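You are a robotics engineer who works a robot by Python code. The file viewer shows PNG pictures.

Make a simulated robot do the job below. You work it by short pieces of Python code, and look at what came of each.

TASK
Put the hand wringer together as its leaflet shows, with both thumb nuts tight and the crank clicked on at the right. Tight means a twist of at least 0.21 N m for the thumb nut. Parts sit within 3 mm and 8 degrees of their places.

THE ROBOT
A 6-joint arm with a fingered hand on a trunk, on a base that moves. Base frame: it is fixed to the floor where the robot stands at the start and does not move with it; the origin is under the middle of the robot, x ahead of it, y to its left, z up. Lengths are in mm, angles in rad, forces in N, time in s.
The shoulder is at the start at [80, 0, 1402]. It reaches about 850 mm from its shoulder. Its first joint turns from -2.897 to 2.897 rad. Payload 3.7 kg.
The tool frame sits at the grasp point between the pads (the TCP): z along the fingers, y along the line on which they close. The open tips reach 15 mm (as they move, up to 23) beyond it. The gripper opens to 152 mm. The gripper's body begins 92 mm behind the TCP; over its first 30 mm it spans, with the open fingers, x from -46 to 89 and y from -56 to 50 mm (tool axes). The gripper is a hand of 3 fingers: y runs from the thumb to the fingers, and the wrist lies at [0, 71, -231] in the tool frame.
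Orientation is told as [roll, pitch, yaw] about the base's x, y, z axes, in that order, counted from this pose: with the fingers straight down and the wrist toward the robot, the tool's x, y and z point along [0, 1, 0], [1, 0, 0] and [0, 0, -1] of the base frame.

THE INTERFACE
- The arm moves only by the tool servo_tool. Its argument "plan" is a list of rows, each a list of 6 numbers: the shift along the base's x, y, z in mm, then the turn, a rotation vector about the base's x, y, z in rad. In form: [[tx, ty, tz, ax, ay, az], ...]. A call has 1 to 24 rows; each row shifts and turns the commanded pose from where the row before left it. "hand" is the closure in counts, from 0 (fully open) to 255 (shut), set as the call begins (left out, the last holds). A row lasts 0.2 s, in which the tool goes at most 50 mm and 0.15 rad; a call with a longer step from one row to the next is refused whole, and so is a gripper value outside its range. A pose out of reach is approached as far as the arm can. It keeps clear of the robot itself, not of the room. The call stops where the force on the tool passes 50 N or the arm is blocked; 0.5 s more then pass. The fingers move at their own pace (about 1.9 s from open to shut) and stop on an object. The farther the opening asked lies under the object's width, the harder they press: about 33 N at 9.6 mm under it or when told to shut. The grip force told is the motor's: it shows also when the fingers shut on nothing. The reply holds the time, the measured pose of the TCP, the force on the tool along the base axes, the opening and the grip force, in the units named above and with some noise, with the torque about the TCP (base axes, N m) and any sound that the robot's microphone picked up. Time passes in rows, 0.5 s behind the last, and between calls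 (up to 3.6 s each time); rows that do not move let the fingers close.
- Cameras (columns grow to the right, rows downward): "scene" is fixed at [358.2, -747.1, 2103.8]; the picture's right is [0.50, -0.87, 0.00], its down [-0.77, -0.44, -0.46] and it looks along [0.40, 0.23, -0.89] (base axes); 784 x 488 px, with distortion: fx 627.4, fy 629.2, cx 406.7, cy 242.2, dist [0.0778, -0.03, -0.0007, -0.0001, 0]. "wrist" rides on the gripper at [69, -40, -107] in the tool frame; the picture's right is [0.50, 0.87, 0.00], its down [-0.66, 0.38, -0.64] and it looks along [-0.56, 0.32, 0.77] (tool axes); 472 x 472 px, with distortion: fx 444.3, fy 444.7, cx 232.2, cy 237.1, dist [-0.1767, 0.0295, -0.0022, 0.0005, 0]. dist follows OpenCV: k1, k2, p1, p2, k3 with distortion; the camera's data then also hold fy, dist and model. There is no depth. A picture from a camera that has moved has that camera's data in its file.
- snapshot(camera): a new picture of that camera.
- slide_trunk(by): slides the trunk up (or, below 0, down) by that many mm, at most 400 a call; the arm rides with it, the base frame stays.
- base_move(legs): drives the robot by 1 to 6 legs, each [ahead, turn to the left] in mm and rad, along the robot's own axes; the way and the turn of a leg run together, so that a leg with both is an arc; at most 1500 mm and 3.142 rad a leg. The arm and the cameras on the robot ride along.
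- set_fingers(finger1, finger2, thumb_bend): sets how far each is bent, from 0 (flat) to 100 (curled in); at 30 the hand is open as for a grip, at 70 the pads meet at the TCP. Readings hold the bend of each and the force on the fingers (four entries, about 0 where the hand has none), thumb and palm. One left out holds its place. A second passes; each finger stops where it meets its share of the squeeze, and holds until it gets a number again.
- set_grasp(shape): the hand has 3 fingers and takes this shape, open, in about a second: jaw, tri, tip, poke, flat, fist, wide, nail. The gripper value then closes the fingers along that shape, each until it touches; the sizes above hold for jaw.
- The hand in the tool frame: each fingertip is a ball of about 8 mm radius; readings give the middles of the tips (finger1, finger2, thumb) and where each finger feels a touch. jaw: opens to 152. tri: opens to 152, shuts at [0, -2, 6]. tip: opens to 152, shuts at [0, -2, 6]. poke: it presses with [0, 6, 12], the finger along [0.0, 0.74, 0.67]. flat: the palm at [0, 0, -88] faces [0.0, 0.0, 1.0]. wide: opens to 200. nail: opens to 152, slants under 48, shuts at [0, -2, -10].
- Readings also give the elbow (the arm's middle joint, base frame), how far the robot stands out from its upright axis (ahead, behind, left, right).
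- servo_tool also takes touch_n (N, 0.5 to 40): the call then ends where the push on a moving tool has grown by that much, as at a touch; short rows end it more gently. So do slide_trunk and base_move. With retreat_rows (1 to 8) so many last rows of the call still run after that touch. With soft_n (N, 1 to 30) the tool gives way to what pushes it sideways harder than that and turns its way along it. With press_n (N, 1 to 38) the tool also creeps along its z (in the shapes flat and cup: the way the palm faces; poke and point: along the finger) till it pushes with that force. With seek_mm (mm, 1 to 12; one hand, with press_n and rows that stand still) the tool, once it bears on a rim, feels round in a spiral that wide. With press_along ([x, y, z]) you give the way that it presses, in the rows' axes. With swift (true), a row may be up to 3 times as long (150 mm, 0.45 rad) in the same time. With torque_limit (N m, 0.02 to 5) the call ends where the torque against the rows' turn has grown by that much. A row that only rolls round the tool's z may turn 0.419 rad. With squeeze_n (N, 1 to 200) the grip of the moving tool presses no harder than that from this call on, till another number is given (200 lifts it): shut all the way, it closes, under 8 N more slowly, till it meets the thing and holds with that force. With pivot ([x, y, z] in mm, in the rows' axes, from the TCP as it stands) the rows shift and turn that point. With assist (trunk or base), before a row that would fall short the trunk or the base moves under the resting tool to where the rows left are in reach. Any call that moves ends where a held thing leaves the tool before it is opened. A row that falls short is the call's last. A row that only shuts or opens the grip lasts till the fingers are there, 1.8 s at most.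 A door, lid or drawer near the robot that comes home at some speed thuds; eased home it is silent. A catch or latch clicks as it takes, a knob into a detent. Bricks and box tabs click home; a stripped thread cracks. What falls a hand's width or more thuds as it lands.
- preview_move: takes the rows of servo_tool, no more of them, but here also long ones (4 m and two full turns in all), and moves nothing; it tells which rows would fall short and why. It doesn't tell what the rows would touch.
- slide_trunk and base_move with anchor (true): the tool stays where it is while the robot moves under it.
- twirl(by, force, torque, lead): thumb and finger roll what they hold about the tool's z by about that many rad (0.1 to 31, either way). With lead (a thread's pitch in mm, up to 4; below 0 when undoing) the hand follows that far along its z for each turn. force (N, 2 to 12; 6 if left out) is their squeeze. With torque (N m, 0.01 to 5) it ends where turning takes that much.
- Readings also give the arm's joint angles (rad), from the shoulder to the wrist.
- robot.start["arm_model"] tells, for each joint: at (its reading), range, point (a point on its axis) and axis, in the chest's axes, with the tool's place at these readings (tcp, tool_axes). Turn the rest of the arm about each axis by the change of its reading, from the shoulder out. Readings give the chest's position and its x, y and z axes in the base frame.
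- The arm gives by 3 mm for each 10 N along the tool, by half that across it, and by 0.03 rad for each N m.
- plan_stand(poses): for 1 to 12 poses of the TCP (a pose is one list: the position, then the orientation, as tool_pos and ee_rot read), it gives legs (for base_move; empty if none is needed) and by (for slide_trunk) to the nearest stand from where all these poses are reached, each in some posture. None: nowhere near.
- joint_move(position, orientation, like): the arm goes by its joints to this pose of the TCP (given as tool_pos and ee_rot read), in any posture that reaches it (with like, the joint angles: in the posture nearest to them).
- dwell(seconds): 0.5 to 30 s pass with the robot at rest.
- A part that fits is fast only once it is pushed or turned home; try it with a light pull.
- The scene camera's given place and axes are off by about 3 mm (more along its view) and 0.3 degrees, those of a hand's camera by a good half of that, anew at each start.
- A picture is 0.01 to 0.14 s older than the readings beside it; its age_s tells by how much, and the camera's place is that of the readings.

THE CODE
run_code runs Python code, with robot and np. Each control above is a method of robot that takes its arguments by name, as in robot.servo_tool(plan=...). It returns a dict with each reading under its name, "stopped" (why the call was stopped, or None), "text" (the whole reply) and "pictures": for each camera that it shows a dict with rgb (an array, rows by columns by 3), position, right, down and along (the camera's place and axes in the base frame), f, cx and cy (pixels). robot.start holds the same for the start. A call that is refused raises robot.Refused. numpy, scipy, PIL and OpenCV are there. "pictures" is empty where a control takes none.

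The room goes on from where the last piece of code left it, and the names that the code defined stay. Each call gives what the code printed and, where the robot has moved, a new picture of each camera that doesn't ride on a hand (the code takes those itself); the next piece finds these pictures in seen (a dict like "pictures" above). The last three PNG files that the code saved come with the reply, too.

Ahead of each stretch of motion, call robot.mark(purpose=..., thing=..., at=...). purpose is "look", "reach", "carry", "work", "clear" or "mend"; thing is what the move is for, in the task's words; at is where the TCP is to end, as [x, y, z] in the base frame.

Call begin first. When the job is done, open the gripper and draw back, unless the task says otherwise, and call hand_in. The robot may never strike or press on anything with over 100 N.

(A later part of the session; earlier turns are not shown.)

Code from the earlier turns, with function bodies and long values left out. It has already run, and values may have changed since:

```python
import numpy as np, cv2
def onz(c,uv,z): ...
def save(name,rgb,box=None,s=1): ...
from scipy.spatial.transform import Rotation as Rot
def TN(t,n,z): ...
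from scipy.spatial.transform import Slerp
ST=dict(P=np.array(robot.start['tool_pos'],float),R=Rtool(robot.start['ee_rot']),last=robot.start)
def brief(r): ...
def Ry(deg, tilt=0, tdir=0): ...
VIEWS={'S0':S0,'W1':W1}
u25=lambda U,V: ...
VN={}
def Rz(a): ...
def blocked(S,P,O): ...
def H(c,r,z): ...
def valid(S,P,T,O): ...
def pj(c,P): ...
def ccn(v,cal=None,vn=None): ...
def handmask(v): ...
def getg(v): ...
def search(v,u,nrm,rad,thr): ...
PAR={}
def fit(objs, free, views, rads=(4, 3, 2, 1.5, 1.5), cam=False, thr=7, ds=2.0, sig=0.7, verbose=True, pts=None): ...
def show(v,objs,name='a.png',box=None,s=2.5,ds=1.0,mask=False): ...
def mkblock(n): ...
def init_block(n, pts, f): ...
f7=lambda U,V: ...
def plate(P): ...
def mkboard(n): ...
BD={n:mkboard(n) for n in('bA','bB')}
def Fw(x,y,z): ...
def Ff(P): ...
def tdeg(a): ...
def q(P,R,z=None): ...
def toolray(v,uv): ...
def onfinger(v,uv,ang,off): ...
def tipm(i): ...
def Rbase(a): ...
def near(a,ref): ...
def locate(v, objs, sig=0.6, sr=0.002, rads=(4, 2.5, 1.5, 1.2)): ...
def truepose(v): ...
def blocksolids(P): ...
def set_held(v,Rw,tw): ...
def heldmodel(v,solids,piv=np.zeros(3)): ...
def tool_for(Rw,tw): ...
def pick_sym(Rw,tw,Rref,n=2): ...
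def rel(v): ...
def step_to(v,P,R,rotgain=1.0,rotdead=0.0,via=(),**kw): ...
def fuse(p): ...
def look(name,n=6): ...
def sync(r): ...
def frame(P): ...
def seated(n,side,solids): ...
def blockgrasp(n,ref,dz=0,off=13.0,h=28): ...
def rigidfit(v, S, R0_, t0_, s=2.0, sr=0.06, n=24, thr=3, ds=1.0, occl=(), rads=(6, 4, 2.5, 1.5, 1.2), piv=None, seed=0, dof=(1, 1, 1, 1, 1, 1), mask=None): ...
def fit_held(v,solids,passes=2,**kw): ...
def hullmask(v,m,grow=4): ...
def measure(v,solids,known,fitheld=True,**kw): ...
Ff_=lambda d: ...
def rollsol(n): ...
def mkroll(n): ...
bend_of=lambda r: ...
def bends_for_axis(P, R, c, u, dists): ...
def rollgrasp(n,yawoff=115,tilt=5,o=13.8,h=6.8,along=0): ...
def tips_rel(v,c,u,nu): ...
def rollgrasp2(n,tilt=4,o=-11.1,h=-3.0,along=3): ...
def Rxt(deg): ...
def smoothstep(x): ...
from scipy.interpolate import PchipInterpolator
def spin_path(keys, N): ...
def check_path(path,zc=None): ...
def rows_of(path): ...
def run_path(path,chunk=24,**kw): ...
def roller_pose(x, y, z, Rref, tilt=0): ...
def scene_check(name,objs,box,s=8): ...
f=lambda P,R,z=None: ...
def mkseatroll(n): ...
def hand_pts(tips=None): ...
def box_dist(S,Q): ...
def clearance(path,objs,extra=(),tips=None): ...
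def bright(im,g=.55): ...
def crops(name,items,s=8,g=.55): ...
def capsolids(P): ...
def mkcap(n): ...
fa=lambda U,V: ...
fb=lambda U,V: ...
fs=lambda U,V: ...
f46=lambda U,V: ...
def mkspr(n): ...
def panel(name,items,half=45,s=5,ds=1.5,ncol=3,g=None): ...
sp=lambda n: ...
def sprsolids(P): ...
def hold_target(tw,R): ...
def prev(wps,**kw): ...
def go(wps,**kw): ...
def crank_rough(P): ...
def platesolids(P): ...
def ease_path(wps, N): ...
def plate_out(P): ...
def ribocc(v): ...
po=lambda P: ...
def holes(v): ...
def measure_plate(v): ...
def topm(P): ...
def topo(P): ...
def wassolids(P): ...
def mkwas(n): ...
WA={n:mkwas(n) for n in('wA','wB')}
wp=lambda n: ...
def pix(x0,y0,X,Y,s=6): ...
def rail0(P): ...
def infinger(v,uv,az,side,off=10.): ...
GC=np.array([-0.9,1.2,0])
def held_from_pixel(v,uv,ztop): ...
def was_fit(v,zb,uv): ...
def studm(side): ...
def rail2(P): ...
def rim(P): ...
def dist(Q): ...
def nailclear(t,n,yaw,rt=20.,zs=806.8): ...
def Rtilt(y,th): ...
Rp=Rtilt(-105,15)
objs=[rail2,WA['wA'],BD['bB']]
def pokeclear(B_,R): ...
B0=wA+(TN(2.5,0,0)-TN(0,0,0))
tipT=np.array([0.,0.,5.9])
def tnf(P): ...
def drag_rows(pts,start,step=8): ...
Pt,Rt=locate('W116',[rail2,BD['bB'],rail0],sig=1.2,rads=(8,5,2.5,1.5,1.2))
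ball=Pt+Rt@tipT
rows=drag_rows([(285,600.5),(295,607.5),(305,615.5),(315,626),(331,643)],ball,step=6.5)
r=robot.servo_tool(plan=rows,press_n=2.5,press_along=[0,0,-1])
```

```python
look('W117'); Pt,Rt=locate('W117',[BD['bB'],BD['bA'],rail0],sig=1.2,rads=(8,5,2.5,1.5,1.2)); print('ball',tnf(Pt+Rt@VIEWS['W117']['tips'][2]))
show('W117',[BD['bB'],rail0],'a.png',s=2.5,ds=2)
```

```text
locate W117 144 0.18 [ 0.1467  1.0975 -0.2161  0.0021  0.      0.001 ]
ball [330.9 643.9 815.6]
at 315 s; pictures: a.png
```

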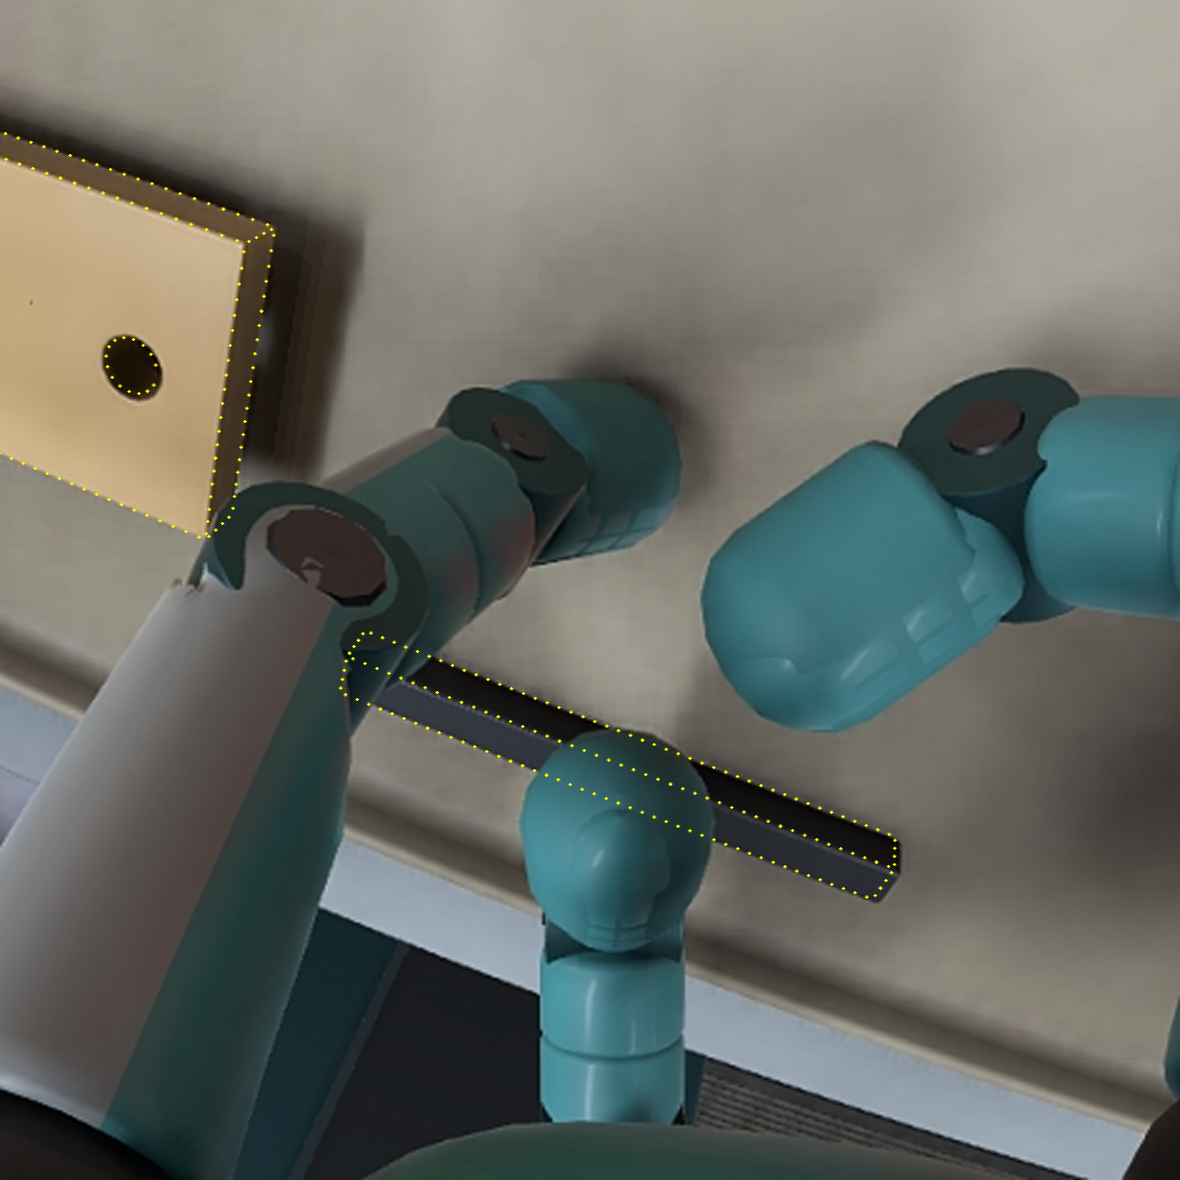

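```python
save('b.png',bright(VIEWS['W117']['rgb'],.45),(60,80,200,230),6)
ST['P'],ST['R']=Pt,Rt
robot.mark(purpose='clear',thing='second washer',at=[float(x) for x in Pt+[0,0,50]])
r=go([(Pt+[0,0,50],None)],step=16)
look('W118'); Pt,Rt=locate('W118',[BD['bB'],BD['bA'],rail0],sig=1.)
show('W118',[BD['bB'],rail0],'a.png',s=2.5,ds=2)
```

```text
stopped: None | clock=316.2 tool_pos=[712.4, -124.7, 869.5] ee_rot=[0.001, 0.268, -1.532] ft_force=[0.0, -0.9, 0.2] ft_torque=[-0.02, 0.0, 0.01] finger_gap=0.0 gripper_force=0.1 bend=[78.0, 78.0, 91.0] finger forces=[0.0, 0.0, 0.0, 0.0, 0.1, 0.0] fingertips=[[17.0, 10.0, -33.8], [-17.4, 10.1, -34.2], [0.3, 0.5, 5.9]] joint angles=[0.422, -0.058, 0.0, 1.541, 0.953, -1.646, 1.41]
    joints allow a turn about the tool's z of : [1.396, -0.698]
    chest [370.6, -246.3, 1472.3] elbow [459.6, -223.7, 1132.4] base [368.6, -244.6, 0.305]
    meas-cmd [-1.3 -0.9 -1.8] [-0.003 -0.001 -0.001]
locate W118 221 0.13 [ 0.4634  0.9832  0.6537  0.0001  0.0002 -0.0015]
at 316 s; pictures: scene, b.png, a.png
```

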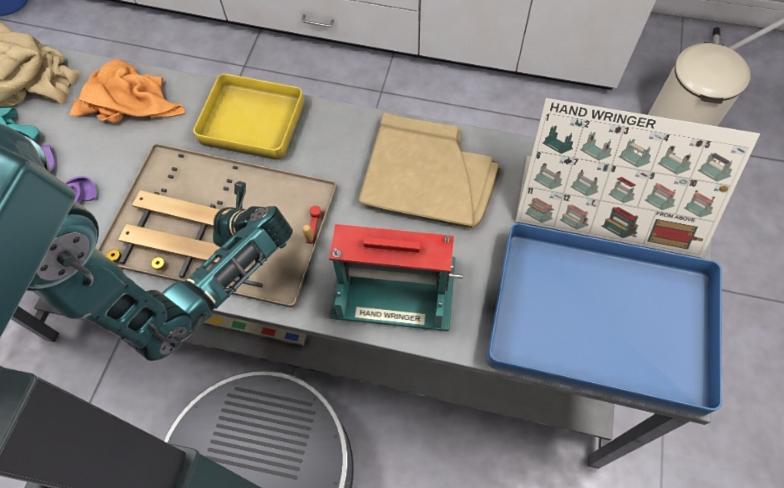

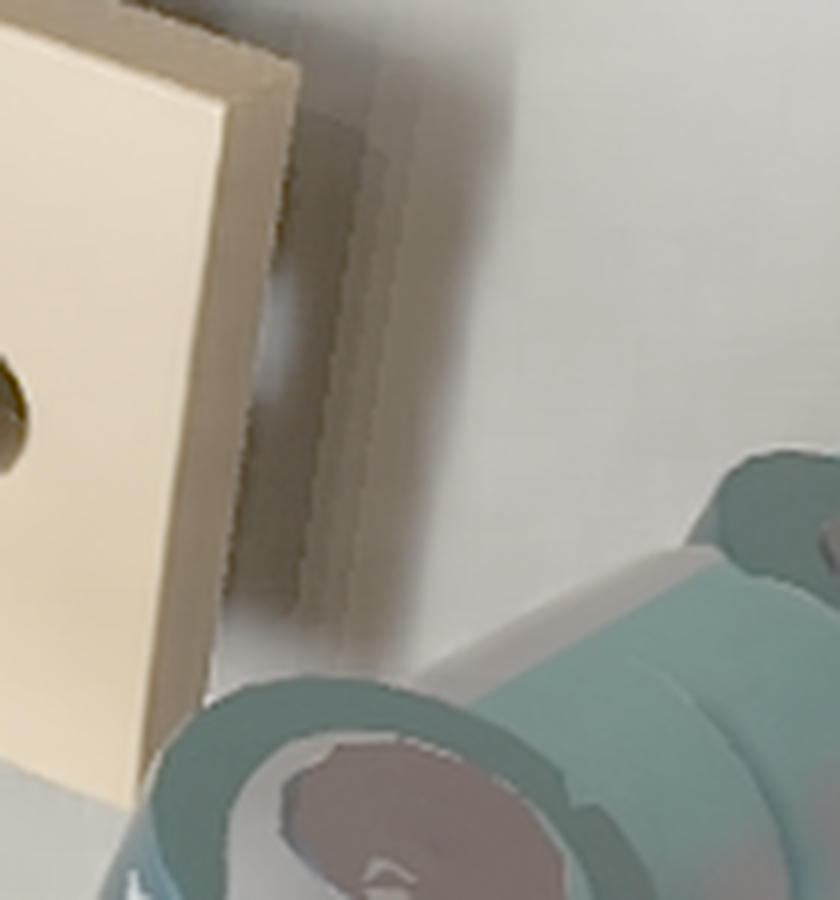

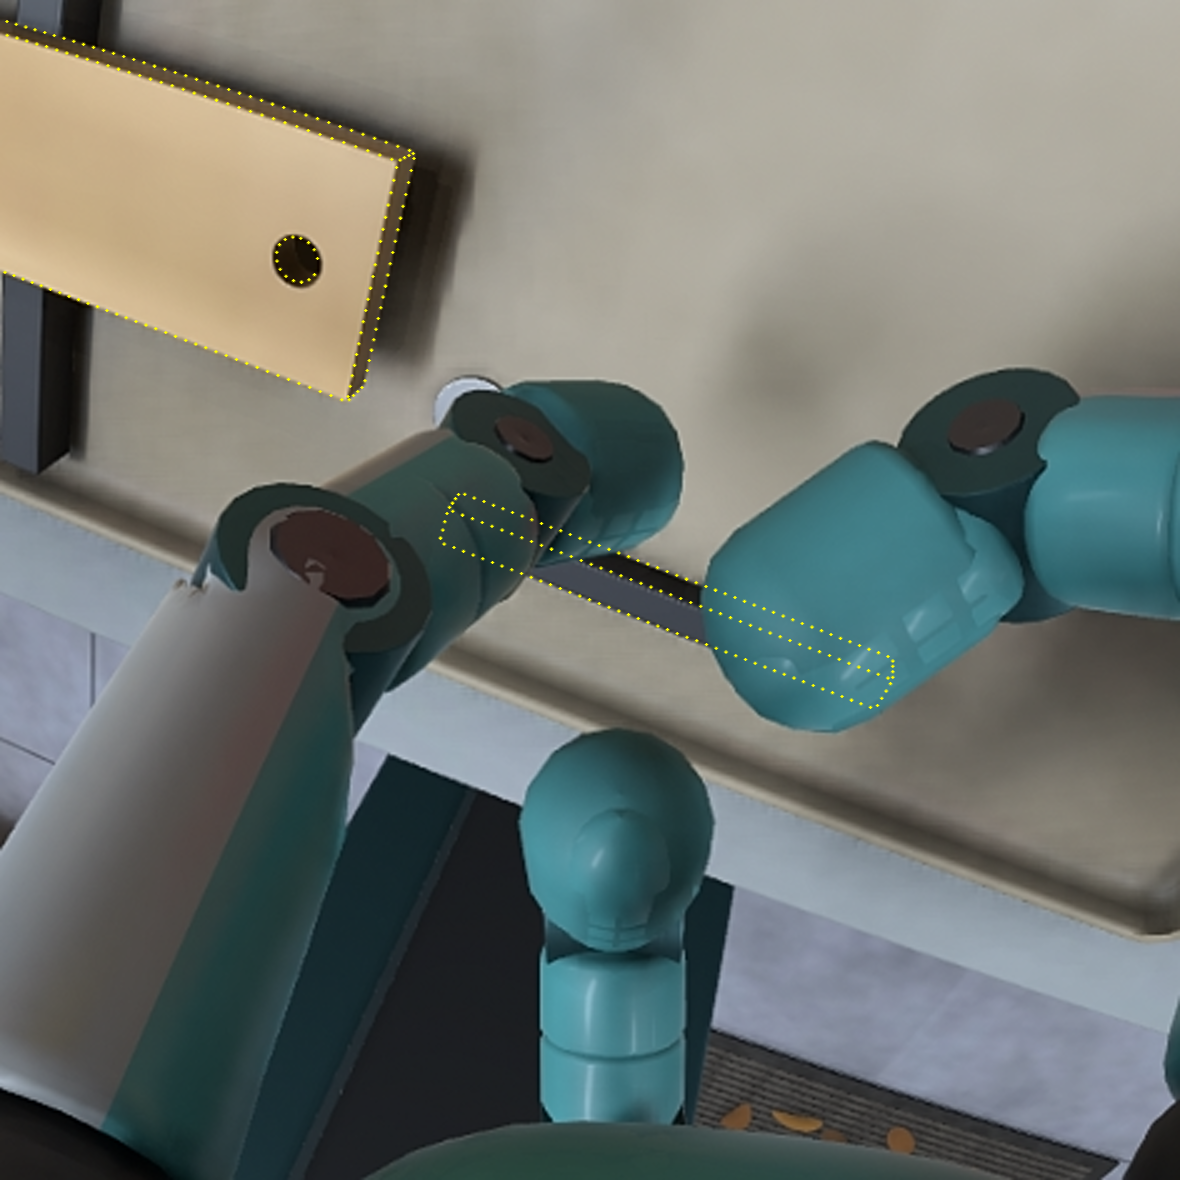

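```python
pA=onz(ccn('W118'),[u25(471,413)],808.3)[0]; PAR['wAx'],PAR['wAy']=pA[:2]; print(tnf(pA))
show('W118',[WA['wA']],'a.png',box=(160,135,220,195),s=12,ds=1.5)
t,n,_=tnf(pA)
print([(y,round(nailclear(t,n,y),1)) for y in range(-200,-75,5)])
```

```text
[301.  615.6 808.3]
[(-200, np.float64(-6.1)), (-195, np.float64(-5.3)), (-190, np.float64(-4.7)), (-185, np.float64(-3.6)), (-180, np.float64(-2.1)), (-175, np.float64(-0.7)), (-170, np.float64(-0.2)), (-165, np.float64(-3.7)), (-160, np.float64(-7.1)), (-155, np.float64(-9.3)), (-150, np.float64(-9.3)), (-145, np.float64(-9.3)), (-140, np.float64(-9.3)), (-135, np.float64(-9.3)), (-130, np.float64(-9.3)), (-125, np.float64(-9.3)), (-120, np.float64(-9.3)), (-115, np.float64(-9.3)), (-110, np.float64(-9.3)), (-105, np.float64(-9.3)), (-100, np.float64(-9.3)), (-95, np.float64(-8.2)), (-90, np.float64(-7.4)), (-85, np.float64(-6.9)), (-80, np.float64(-6.1))]
at 316 s; pictures: a.png
```

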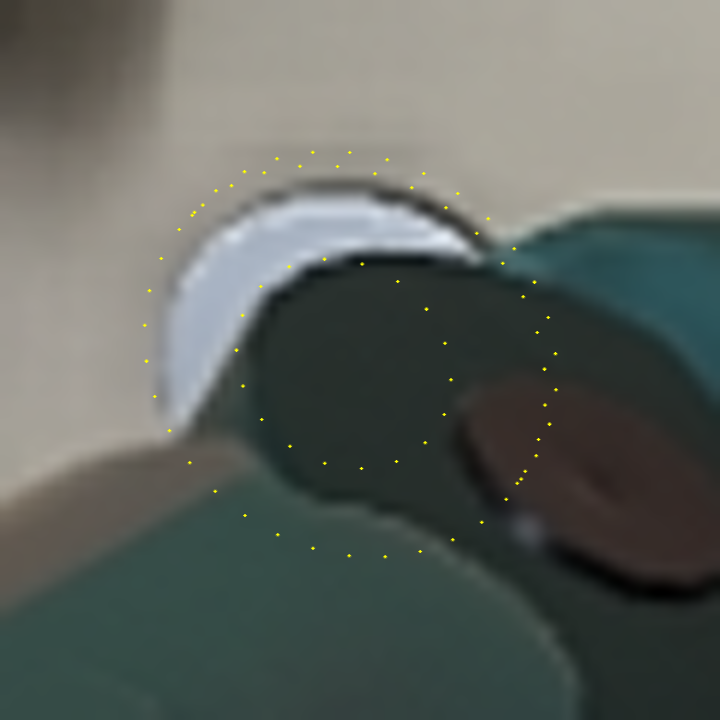

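```python
pA=onz(ccn('W118'),[pix(160,135,358,394,12)],808.3)[0]; PAR['wAx'],PAR['wAy']=pA[:2]; wA=np.array([pA[0],pA[1],0]); print(tnf(pA))
CN=np.array([4.3,.9,15.8])
for sgn in (1,-1):
    R=Rp@Rot.from_euler('y',np.radians(12*sgn)).as_matrix(); print(sgn,(R@CN)[2],(R@(CN*[-1,1,1]))[2])
Rq=min([Rp@Rot.from_euler('y',np.radians(12*s)).as_matrix() for s in(1,-1)],key=lambda R:(R@CN)[2])
Pc=wA+[0,0,808.]-Rq@CN; print('ball',tnf(Pc+Rq@tipT),'clear',pokeclear(Pc+Rq@tipT,Rq),q(Pc,Rq))
ST['P'],ST['R']=truepose('W118')
robot.mark(purpose='mend',thing='second washer',at=[float(x) for x in Pc])
w=[(Pc+[0,0,28],Rq),(Pc+[0,0,14],Rq)]
print(prev(w+[(Pc,Rq)]))
r=go(w,step=16,astep=.08)
look('W119'); Pt,Rt=locate('W119',[BD['bB'],BD['bA'],rail0,WA['wA']],sig=1.); print('corner-washer',(Pt+Rt@CN-wA).round(1))
show('W119',[BD['bB'],rail0,WA['wA']],'a.png',s=2.5,ds=2)
```

```text
[301.8 614.6 808.3]
1 -14.297504737723811 -16.024619274759203
-1 -16.024619274759203 -14.297504737723811
ball [303.1 612.  818.5] clear 4.884701561454495 m0.39 D530 q=[ 0.34  0.02  0.    1.26  0.93 -1.62  1.43] elbow [ 360.  399. 1132.]
every row is in reach
stopped: None | clock=317.6 tool_pos=[673.9, -108.5, 836.5] ee_rot=[-0.209, 0.261, -1.525] ft_force=[0.4, -0.1, 0.2] ft_torque=[0.0, -0.01, 0.01] finger_gap=0.0 gripper_force=0.0 bend=[78.0, 78.0, 91.0] finger forces=[0.1, 0.1, 0.1, 0.0, 0.0, 0.0] fingertips=[[17.0, 10.0, -33.8], [-17.4, 10.1, -34.2], [0.3, 0.5, 5.9]] joint angles=[0.342, 0.002, 0.0, 1.333, 0.93, -1.658, 1.464]
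    joints allow a turn about the tool's z of : [1.222, -0.698]
    chest [370.8, -246.4, 1472.3] elbow [482.6, -223.7, 1134.7] base [368.6, -244.6, 0.305]
    meas-cmd [-2.2 -2.1 -1.5] [-0.001 -0.     0.002]
locate W119 115 0.17 [-1.2601  0.0132 -0.1106  0.     -0.0002 -0.0002]
corner-washer [ -2.1  -2.3 821.2]
at 318 s; pictures: scene, a.png
```

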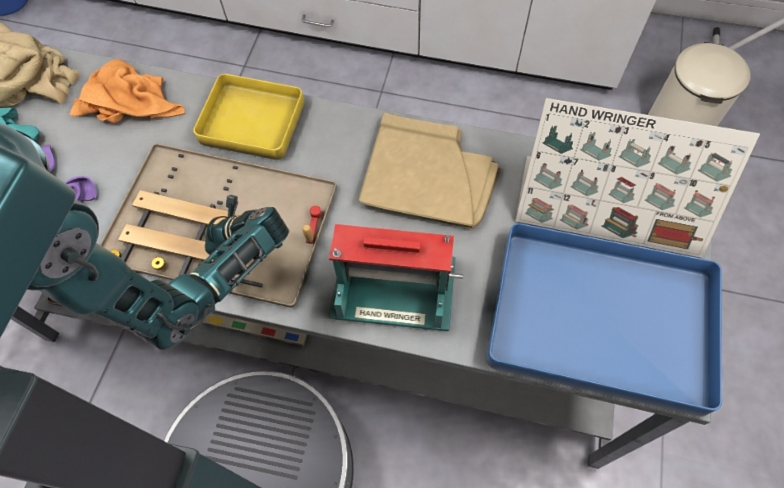

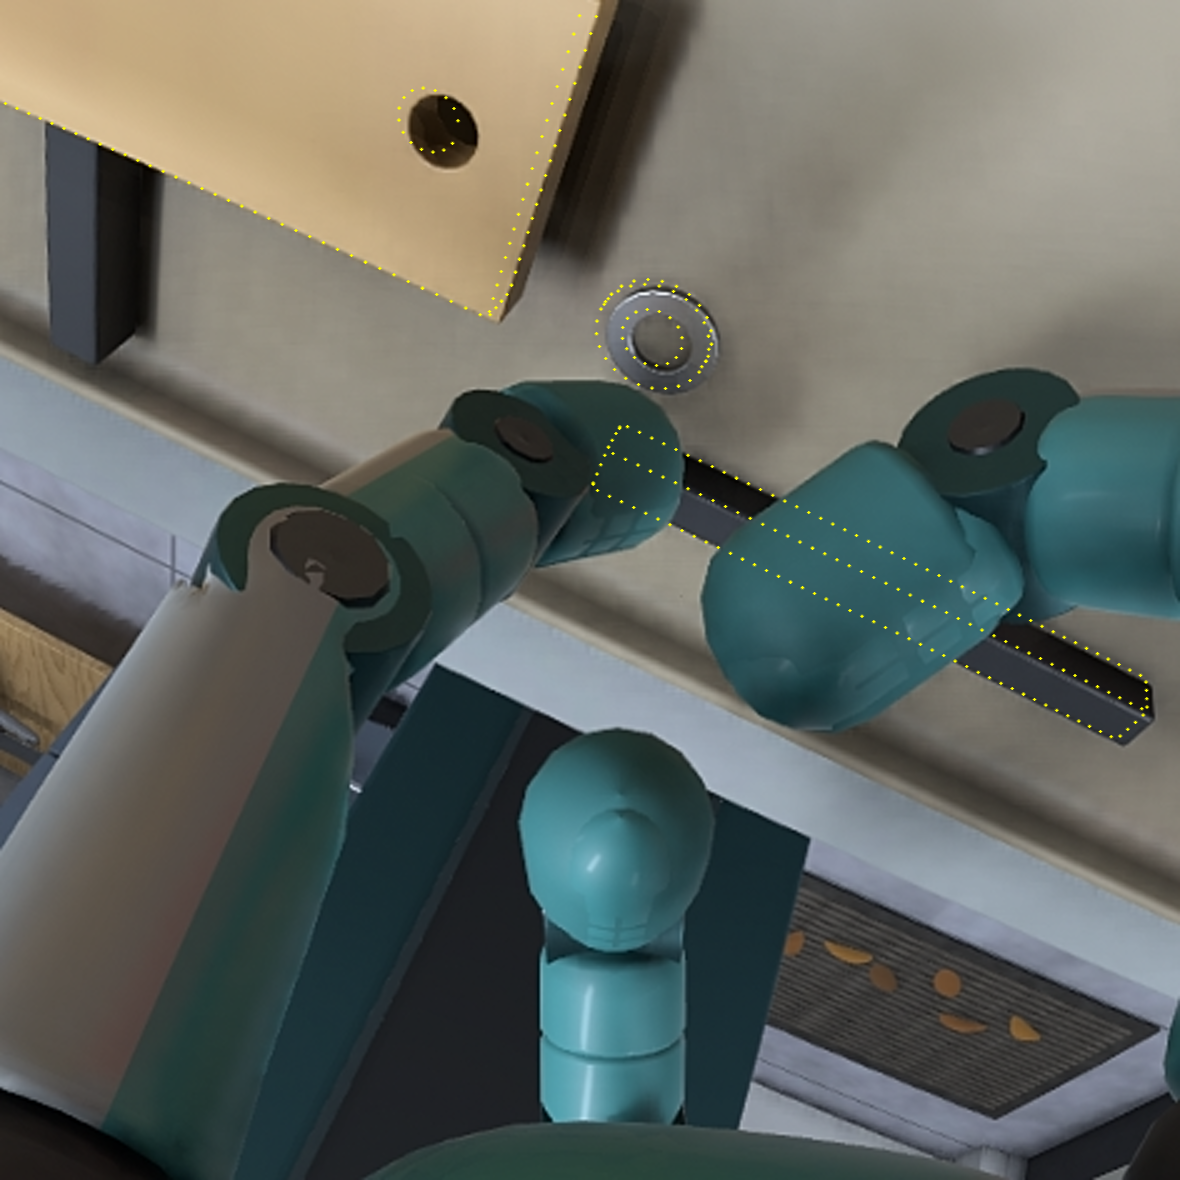

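```python
pA=onz(ccn('W119'),[u25(662,341)],808.3)[0]
Pt,Rt=truepose('W119'); d=np.array([pA[0],pA[1],0])-(Pt+Rt@(CN+[-.6,.6,0]))*[1,1,0]; print(d)
ST['P'],ST['R']=Pt,Rt
r=go([(Pt+d*.9+[0,0,-7],None),(Pt+d*.9+[0,0,-17],None)],step=3,smooth=False,touch_n=2)
```

```text
[3.28425185 1.53259751 0.        ]
stopped: stopped in row 6: the force on the tool changed by as much as was asked; the commanded pose now lies on the row's line, as far along as the tool got | clock=319.5 tool_pos=[678.8, -105.0, 821.0] ee_rot=[-0.209, 0.259, -1.525] ft_force=[0.6, 0.3, 1.0] ft_torque=[-0.01, 0.0, 0.0] finger_gap=0.0 gripper_force=0.1 bend=[78.0, 78.0, 89.0] finger forces=[0.1, 0.1, 0.1, 0.0, 0.2, 0.1] fingertips=[[17.0, 10.0, -33.8], [-17.4, 10.1, -34.2], [0.2, 0.2, 6.4]] joint angles=[0.332, 0.033, 0.0, 1.23, 0.93, -1.607, 1.414]
    joints allow a turn about the tool's z of : [1.222, -1.047]
    stopped in row 6 : the force on the tool changed by as much as was asked; the commanded pose now lies on the row's line, as far along as the tool got
    chest [371.1, -246.3, 1472.2] elbow [495.0, -222.7, 1133.8] base [368.6, -244.6, 0.305]
    meas-cmd [1.8 2.3 0.8] [-0.002  0.    -0.001]
at 320 s; pictures: scene
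```

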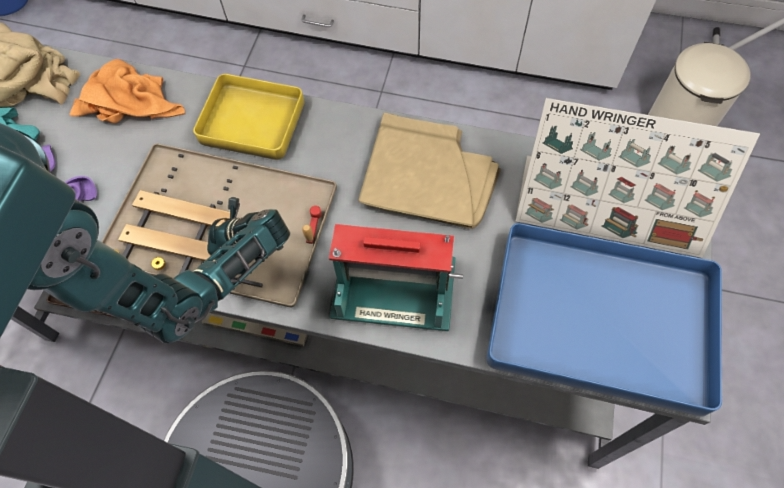

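```python
start=ST['P'].copy(); dv=TN(24,24,0)-TN(0,0,0)
rows=[[0]*6]+[[*map(float,(dv/6).round(4)),0,0,0]]*6
r=robot.servo_tool(plan=rows,press_n=2,press_along=[0,0,-1]); sync(r); brief(r)
wA2=wA+dv; YW=-160
robot.mark(purpose='reach',thing='second washer',at=[float(x) for x in wA2+[0,0,807]])
w=[(ST['P']+[0,0,18],None),(wA2+[0,0,868],Ry(YW))]
path=ease_path(w,11); check_path(path); t=robot.preview_move(plan=rows_of(path+[(wA2+[0,0,807],Ry(YW))]))['text']; print(t)
if t.startswith('every'):
    r=run_path(path)
    r=robot.set_grasp(shape='nail'); ST['last']=r
    look('W120'); Pt,Rt=locate('W120',[BD['bB'],BD['bA'],rail0,rail2],sig=1.); PAR['wAx'],PAR['wAy']=wA2[:2]
    show('W120',[BD['bB'],rail0,WA['wA']],'a.png',s=2.5,ds=2)
```

```text
stopped: None | clock=321.4 tool_pos=[708.1, -120.5, 821.4] ee_rot=[-0.21, 0.261, -1.525] ft_force=[-0.9, 0.3, 1.6] ft_torque=[0.01, 0.0, 0.01] finger_gap=0.0 gripper_force=0.1 bend=[78.0, 78.0, 89.0] finger forces=[0.0, 0.1, 0.0, 0.0, 1.8, 0.1] fingertips=[[17.0, 10.0, -33.8], [-17.4, 10.1, -34.2], [0.2, 0.2, 6.4]] joint angles=[0.38, 0.134, 0.0, 1.101, 0.913, -1.628, 1.363]
    touch : [None, None, [5.6, 1.4, 16.2]]
    joints allow a turn about the tool's z of : [1.396, -4.538]
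    chest [371.0, -246.4, 1472.2] elbow [527.2, -229.2, 1140.9] base [368.6, -244.6, 0.305]
['0.35/544/1.4', '0.32/535/1.4', '0.32/528/1.5', '0.34/516/1.5', '0.40/501/1.6', '0.50/483/1.7', '0.64/464/1.9', '0.82/446/2.1', '0.64/435/2.4', '0.43/431/2.6', '0.32/429/2.7'] max step 11.1 0.205
every row is in reach
fingertips at the last pose, as now bent (base frame): [[708.0, -138.0, 841.0], [687.0, -111.0, 841.0], [706.0, -119.0, 801.0]]
Traceback (most recent call last):
  File "code172", line 9, in <module>
    r=run_path(path)
  File "code58", line 5, in run_path
    r=robot.servo_tool(plan=rows_of(path[i:i+chunk]),**kw); ST['last']=r
Refused: row 7 steps farther than a row can; nothing moved
at 321 s; pictures: scene
```

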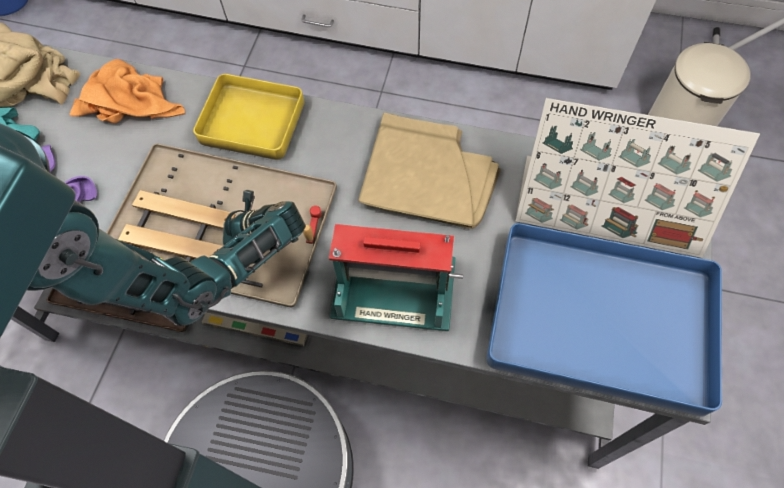

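```python
def auto_path(wps,ms=44,ma=.135,nmin=3):
    for N in range(nmin,100):
        p=ease_path(wps,N); rows=np.array(rows_of(p))
        if np.linalg.norm(rows[:,:3],axis=1).max()<=ms and np.linalg.norm(rows[:,3:],axis=1).max()<=ma: return p
def ok_path(path,more=()):
    t=robot.preview_move(plan=rows_of((path+list(more))[::1] if len(path)+len(more)<=24 else path[1::2]+path[-1:]+list(more)))['text']
    if not t.startswith('every'): print(t)
    return t.startswith('every')
t_,n_,_=tnf(wA2); print([(y,round(nailclear(t_,n_,y),1)) for y in range(-175,-135,5)])
YW=-155
w=[(ST['P']+[0,0,18],None),(wA2+[0,0,868],Ry(YW))]
path=auto_path(w); print(len(path))
if ok_path(path,[(wA2+[0,0,807],Ry(YW))]):
    r=run_path(path)
    look('W120'); Pt,Rt=locate('W120',[BD['bB'],BD['bA'],rail0,rail2],sig=1.); PAR['wAx'],PAR['wAy']=wA2[:2]
    show('W120',[BD['bB'],rail0,WA['wA']],'a.png',s=2.5,ds=2)
```

```text
[(-175, np.float64(0.2)), (-170, np.float64(3.6)), (-165, np.float64(7.2)), (-160, np.float64(6.2)), (-155, np.float64(4.8)), (-150, np.float64(4.0)), (-145, np.float64(3.2)), (-140, np.float64(2.6))]
16
  row 24 err [ 1.2 -0.5  0.5] F [0.0, -0.3, 0.1] fingers [0.0, 0.0, 0.1, 0.0, 0.0, 0.0] None
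locate W120 356 0.23 [0.043  0.9793 0.3762 0.     0.0006 0.0009]
at 325 s; pictures: scene, a.png
```

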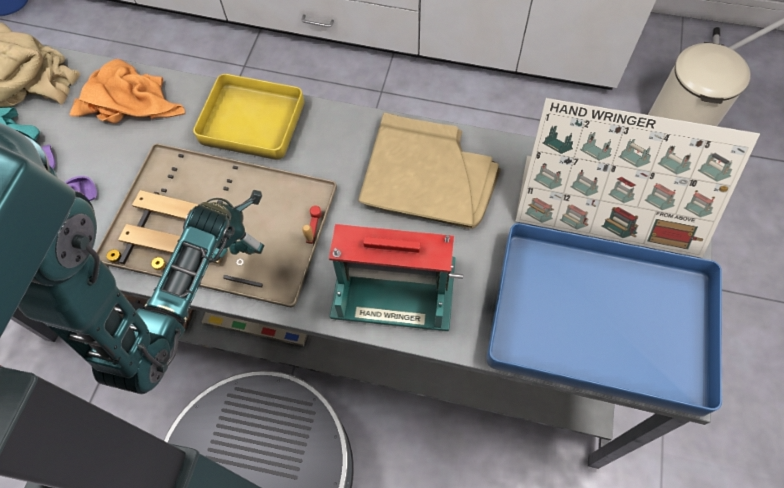

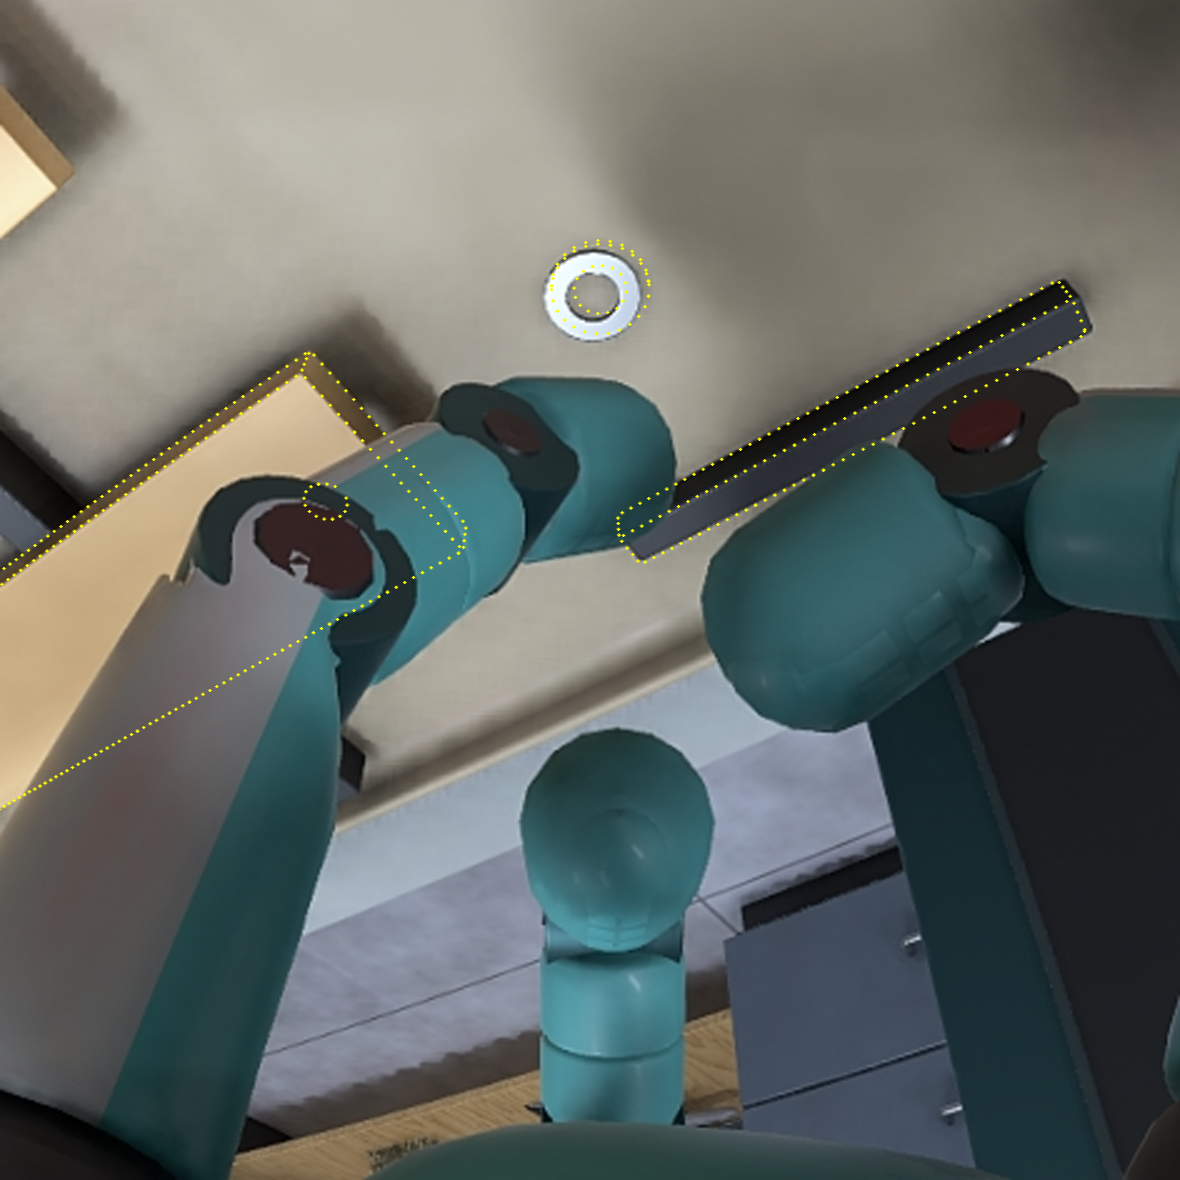

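```python
pA=onz(ccn('W120'),[u25(593,296)],808.3)[0]; PAR['wAx'],PAR['wAy']=pA[:2]; wA=np.array([pA[0],pA[1],0]); t_,n_,_=tnf(wA); print(t_,n_,[(y,round(nailclear(t_,n_,y,21.5),1)) for y in range(-170,-145,5)])
YW=-160; ST['P'],ST['R']=truepose('W120')
r=robot.set_grasp(shape='nail'); ST['last']=r
G=wA-Ry(YW)@GC
zs=[866,863,860,857,854,851,848,845,840,833,826,821]
path=[(np.r_[(ST['P']+(G-ST['P'])*min(1,(i+1)/5))[:2],z],Slerp([0,1],Rot.from_matrix([ST['R'],Ry(YW)]))(min(1,(i+1)/5)).as_matrix()) for i,z in enumerate(zs)]
r=run_path(path,hand=211); brief(r)
look('W121'); Pt,Rt=locate('W121',[BD['bB'],rail0,WA['wA'],rail2],sig=1.); print(Pt-G)
show('W121',[BD['bB'],rail0,WA['wA']],'a.png',s=2.5,ds=2)
```

```text
324.2 638.3 [(-170, np.float64(2.5)), (-165, np.float64(6.2)), (-160, np.float64(5.8)), (-155, np.float64(4.2)), (-150, np.float64(3.1))]
  row 24 err [-1.8 -2.1 -1.6] F [0.2, 0.5, 0.4] fingers [0.0, 0.0, 0.0, 0.0, 0.0, 0.1] None
stopped: None | clock=329.0 tool_pos=[704.9, -118.8, 819.4] ee_rot=[0.002, 0.002, -2.483] ft_force=[0.2, 0.5, 0.4] ft_torque=[-0.01, -0.01, -0.04] finger_gap=25.9 gripper_force=0.1 bend=[69.0, 69.0, 55.0] finger forces=[0.0, 0.0, 0.0, 0.0, 0.0, 0.1] fingertips=[[17.7, 10.5, -9.9], [-18.0, 11.4, -10.5], [0.4, -21.8, -10.7]] joint angles=[0.014, -0.216, 0.0, 1.604, 0.34, -0.75, 2.602]
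    joints allow a turn about the tool's z of : [0.175, -2.618]
    chest [370.7, -246.3, 1472.3] elbow [409.6, -234.7, 1135.3] base [368.6, -244.6, 0.305]
locate W121 207 0.26 [ 0.0195  0.7436  1.6574 -0.001  -0.0007  0.0019]
[ -0.5259363   -1.13455668 820.88253982]
at 329 s; pictures: scene, a.png
```

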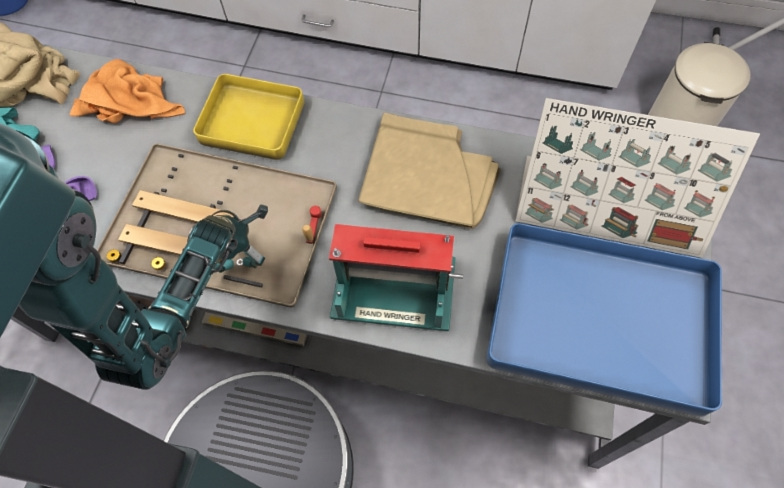

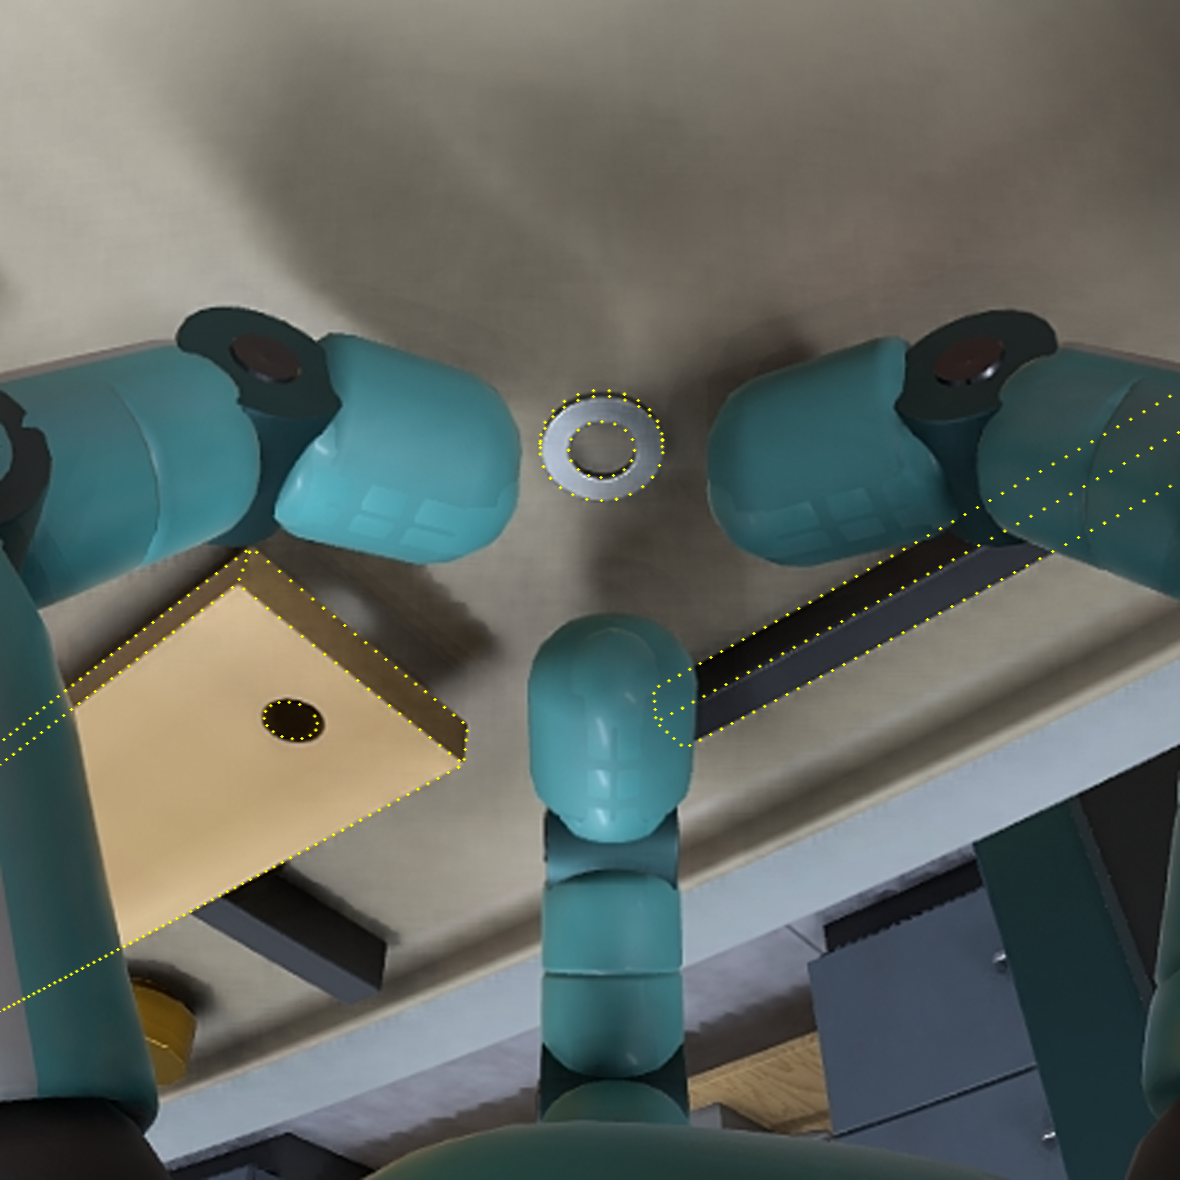

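```python
GC=np.array([-.8,.3,0]); G=wA-Rt@GC; ST['P'],ST['R']=Pt,Rt
d=(G-Pt)*[.7,.7,0]
r=go([(Pt+d+[0,0,-11],None)],step=4,quiet=True)
r=robot.servo_tool(plan=[[0]*6]*5,press_n=3); sync(r); brief(r)
look('W122'); Pt,Rt=locate('W122',[BD['bB'],rail0,WA['wA'],rail2],sig=1.); print(Pt-G, Rt.T@(wA+[0,0,806.8]-Pt))
show('W122',[BD['bB'],rail0,WA['wA']],'a.png',box=(120,120,380,340),s=4.5,ds=2)
```

```text
stopped: None | clock=331.4 tool_pos=[705.6, -115.4, 803.1] ee_rot=[0.002, 0.002, -2.483] ft_force=[0.6, 0.8, -0.3] ft_torque=[0.02, -0.03, 0.03] finger_gap=25.1 gripper_force=0.0 bend=[69.0, 69.0, 55.0] finger forces=[0.1, 0.1, 0.0, 0.0, 0.0, 0.0] fingertips=[[19.0, 11.1, -9.8], [-19.0, 10.8, -10.1], [0.4, -21.8, -10.7]] joint angles=[0.005, -0.197, 0.0, 1.522, 0.358, -0.688, 2.583]
    mean force : [0.06, 0.02, -0.18]
    joints allow a turn about the tool's z of : [0.175, -5.934]
    chest [370.8, -246.3, 1472.3] elbow [413.9, -231.3, 1134.6] base [368.6, -244.6, 0.305]
locate W122 264 0.29 [ 0.7318  0.752   0.9566 -0.0012 -0.0007  0.0033]
[  0.59090803   1.66905463 804.65514585] [ 0.16133598  1.78731182 -2.14337416]
at 331 s; pictures: scene, a.png
```

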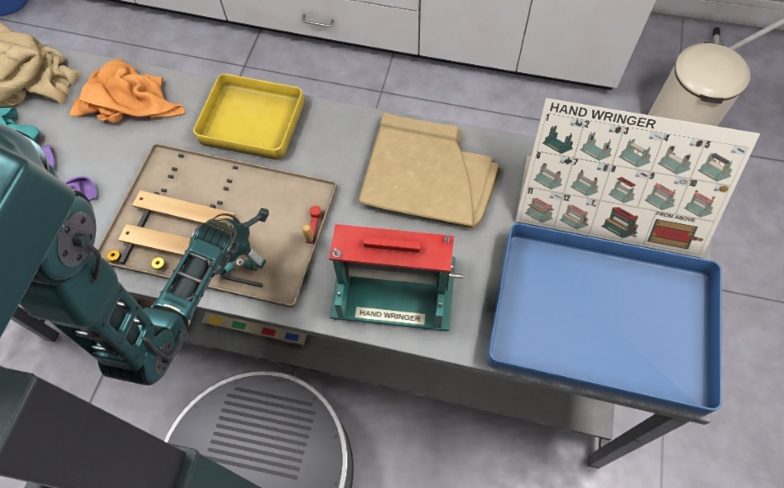

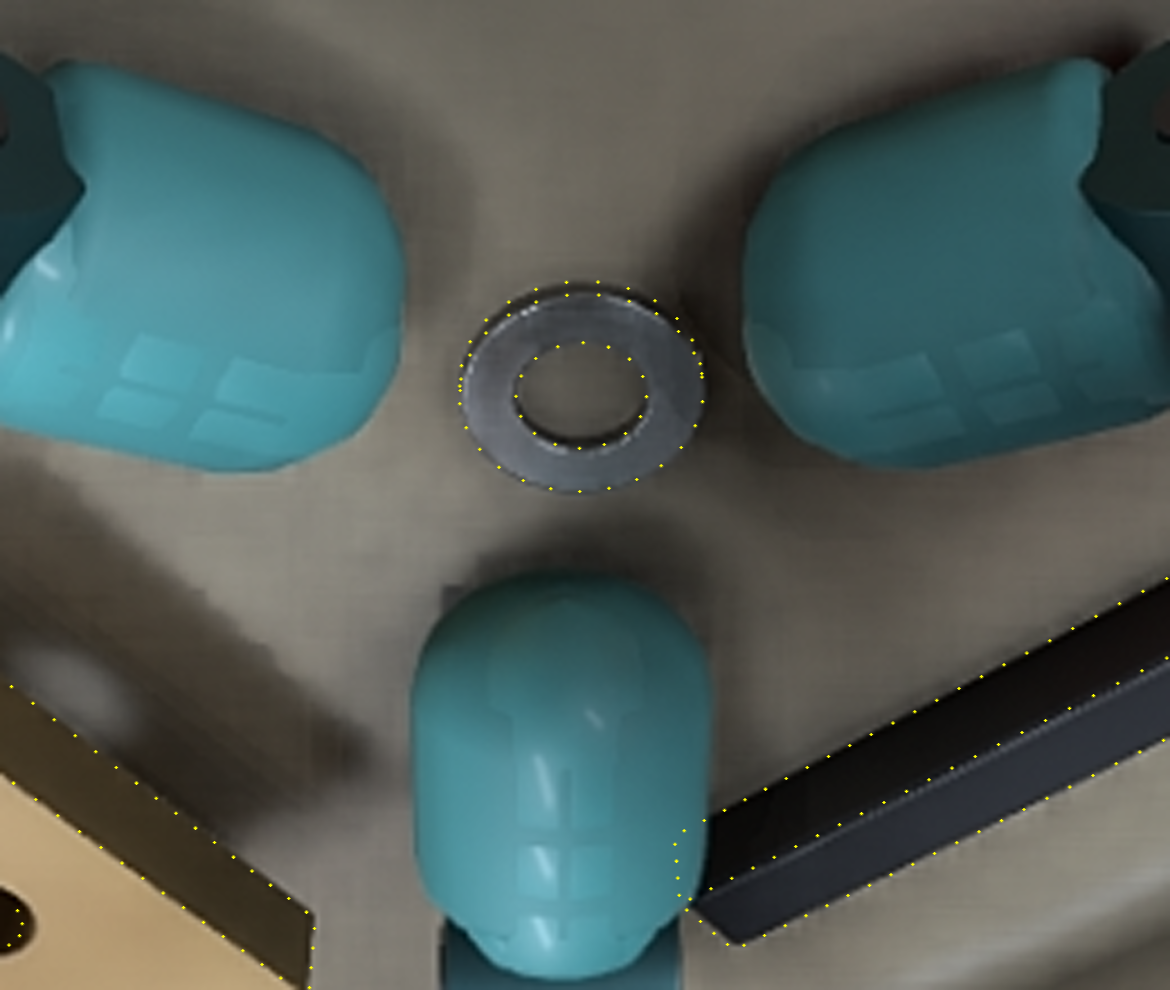

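```python
r=robot.servo_tool(plan=[[0]*6]*4,press_n=3); sync(r); brief(r)
if sum(r['finger forces'])>1.2:
    r=robot.servo_tool(plan=[[0]*6]*6,hand=255,squeeze_n=5,press_n=3); sync(r); brief(r)
look('W123'); Pt,Rt=locate('W123',[BD['bB'],rail0,rail2],sig=1.); print(Pt-G, Rt.T@(wA+[0,0,806.8]-Pt))
show('W123',[WA['wA']],'a.png',box=(180,140,310,270),s=8,ds=2)
```

```text
stopped: None | clock=332.4 tool_pos=[706.3, -116.3, 803.9] ee_rot=[0.002, 0.002, -2.483] ft_force=[-0.1, 0.4, 4.4] ft_torque=[0.0, 0.03, -0.03] finger_gap=26.5 gripper_force=0.0 bend=[69.0, 69.0, 55.0] finger forces=[1.3, 1.8, 0.1, 0.0, 0.4, 0.0] fingertips=[[17.3, 11.1, -9.7], [-18.3, 11.1, -9.9], [0.5, -21.7, -9.8]] joint angles=[0.005, -0.195, 0.0, 1.517, 0.36, -0.684, 2.581]
    mean force : [-0.56, -0.5, 2.99]
    touch : [[18.0, 11.4, -1.5], [-20.2, 10.3, -1.6], [-0.4, -22.0, -1.7]]
    joints allow a turn about the tool's z of : [0.175, -5.934]
    chest [369.9, -246.2, 1473.7] elbow [416.1, -230.2, 1132.0] base [368.6, -244.6, 0.305]
stopped: None | clock=333.8 tool_pos=[706.5, -116.3, 803.6] ee_rot=[0.002, 0.002, -2.483] ft_force=[-0.7, 0.4, 2.5] ft_torque=[-0.02, 0.02, -0.05] finger_gap=11.1 gripper_force=5.0 bend=[73.0, 73.0, 59.0] finger forces=[5.7, 5.5, 0.0, 0.0, 3.7, 0.0] fingertips=[[11.0, 6.8, -10.4], [-11.7, 7.0, -9.7], [-0.1, -14.7, -10.6]] joint angles=[0.005, -0.195, 0.0, 1.517, 0.36, -0.686, 2.581]
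    mean force : [-0.4, 0.03, 3.15]
    touch : [[6.8, 4.3, -2.6], [-7.4, 5.1, -2.6], [0.9, -8.8, -3.4]]
    joints allow a turn about the tool's z of : [0.175, -5.934]
    chest [371.2, -247.0, 1474.1] elbow [416.1, -230.2, 1132.0] base [368.6, -244.6, 0.305]
locate W123 155 0.21 [ 0.095   1.1745  0.4456 -0.0007 -0.0005 -0.0002]
[  0.14984075   1.98990618 803.09802499] [ 0.69385798  1.63043534 -3.69949242]
at 334 s; pictures: scene, a.png
```

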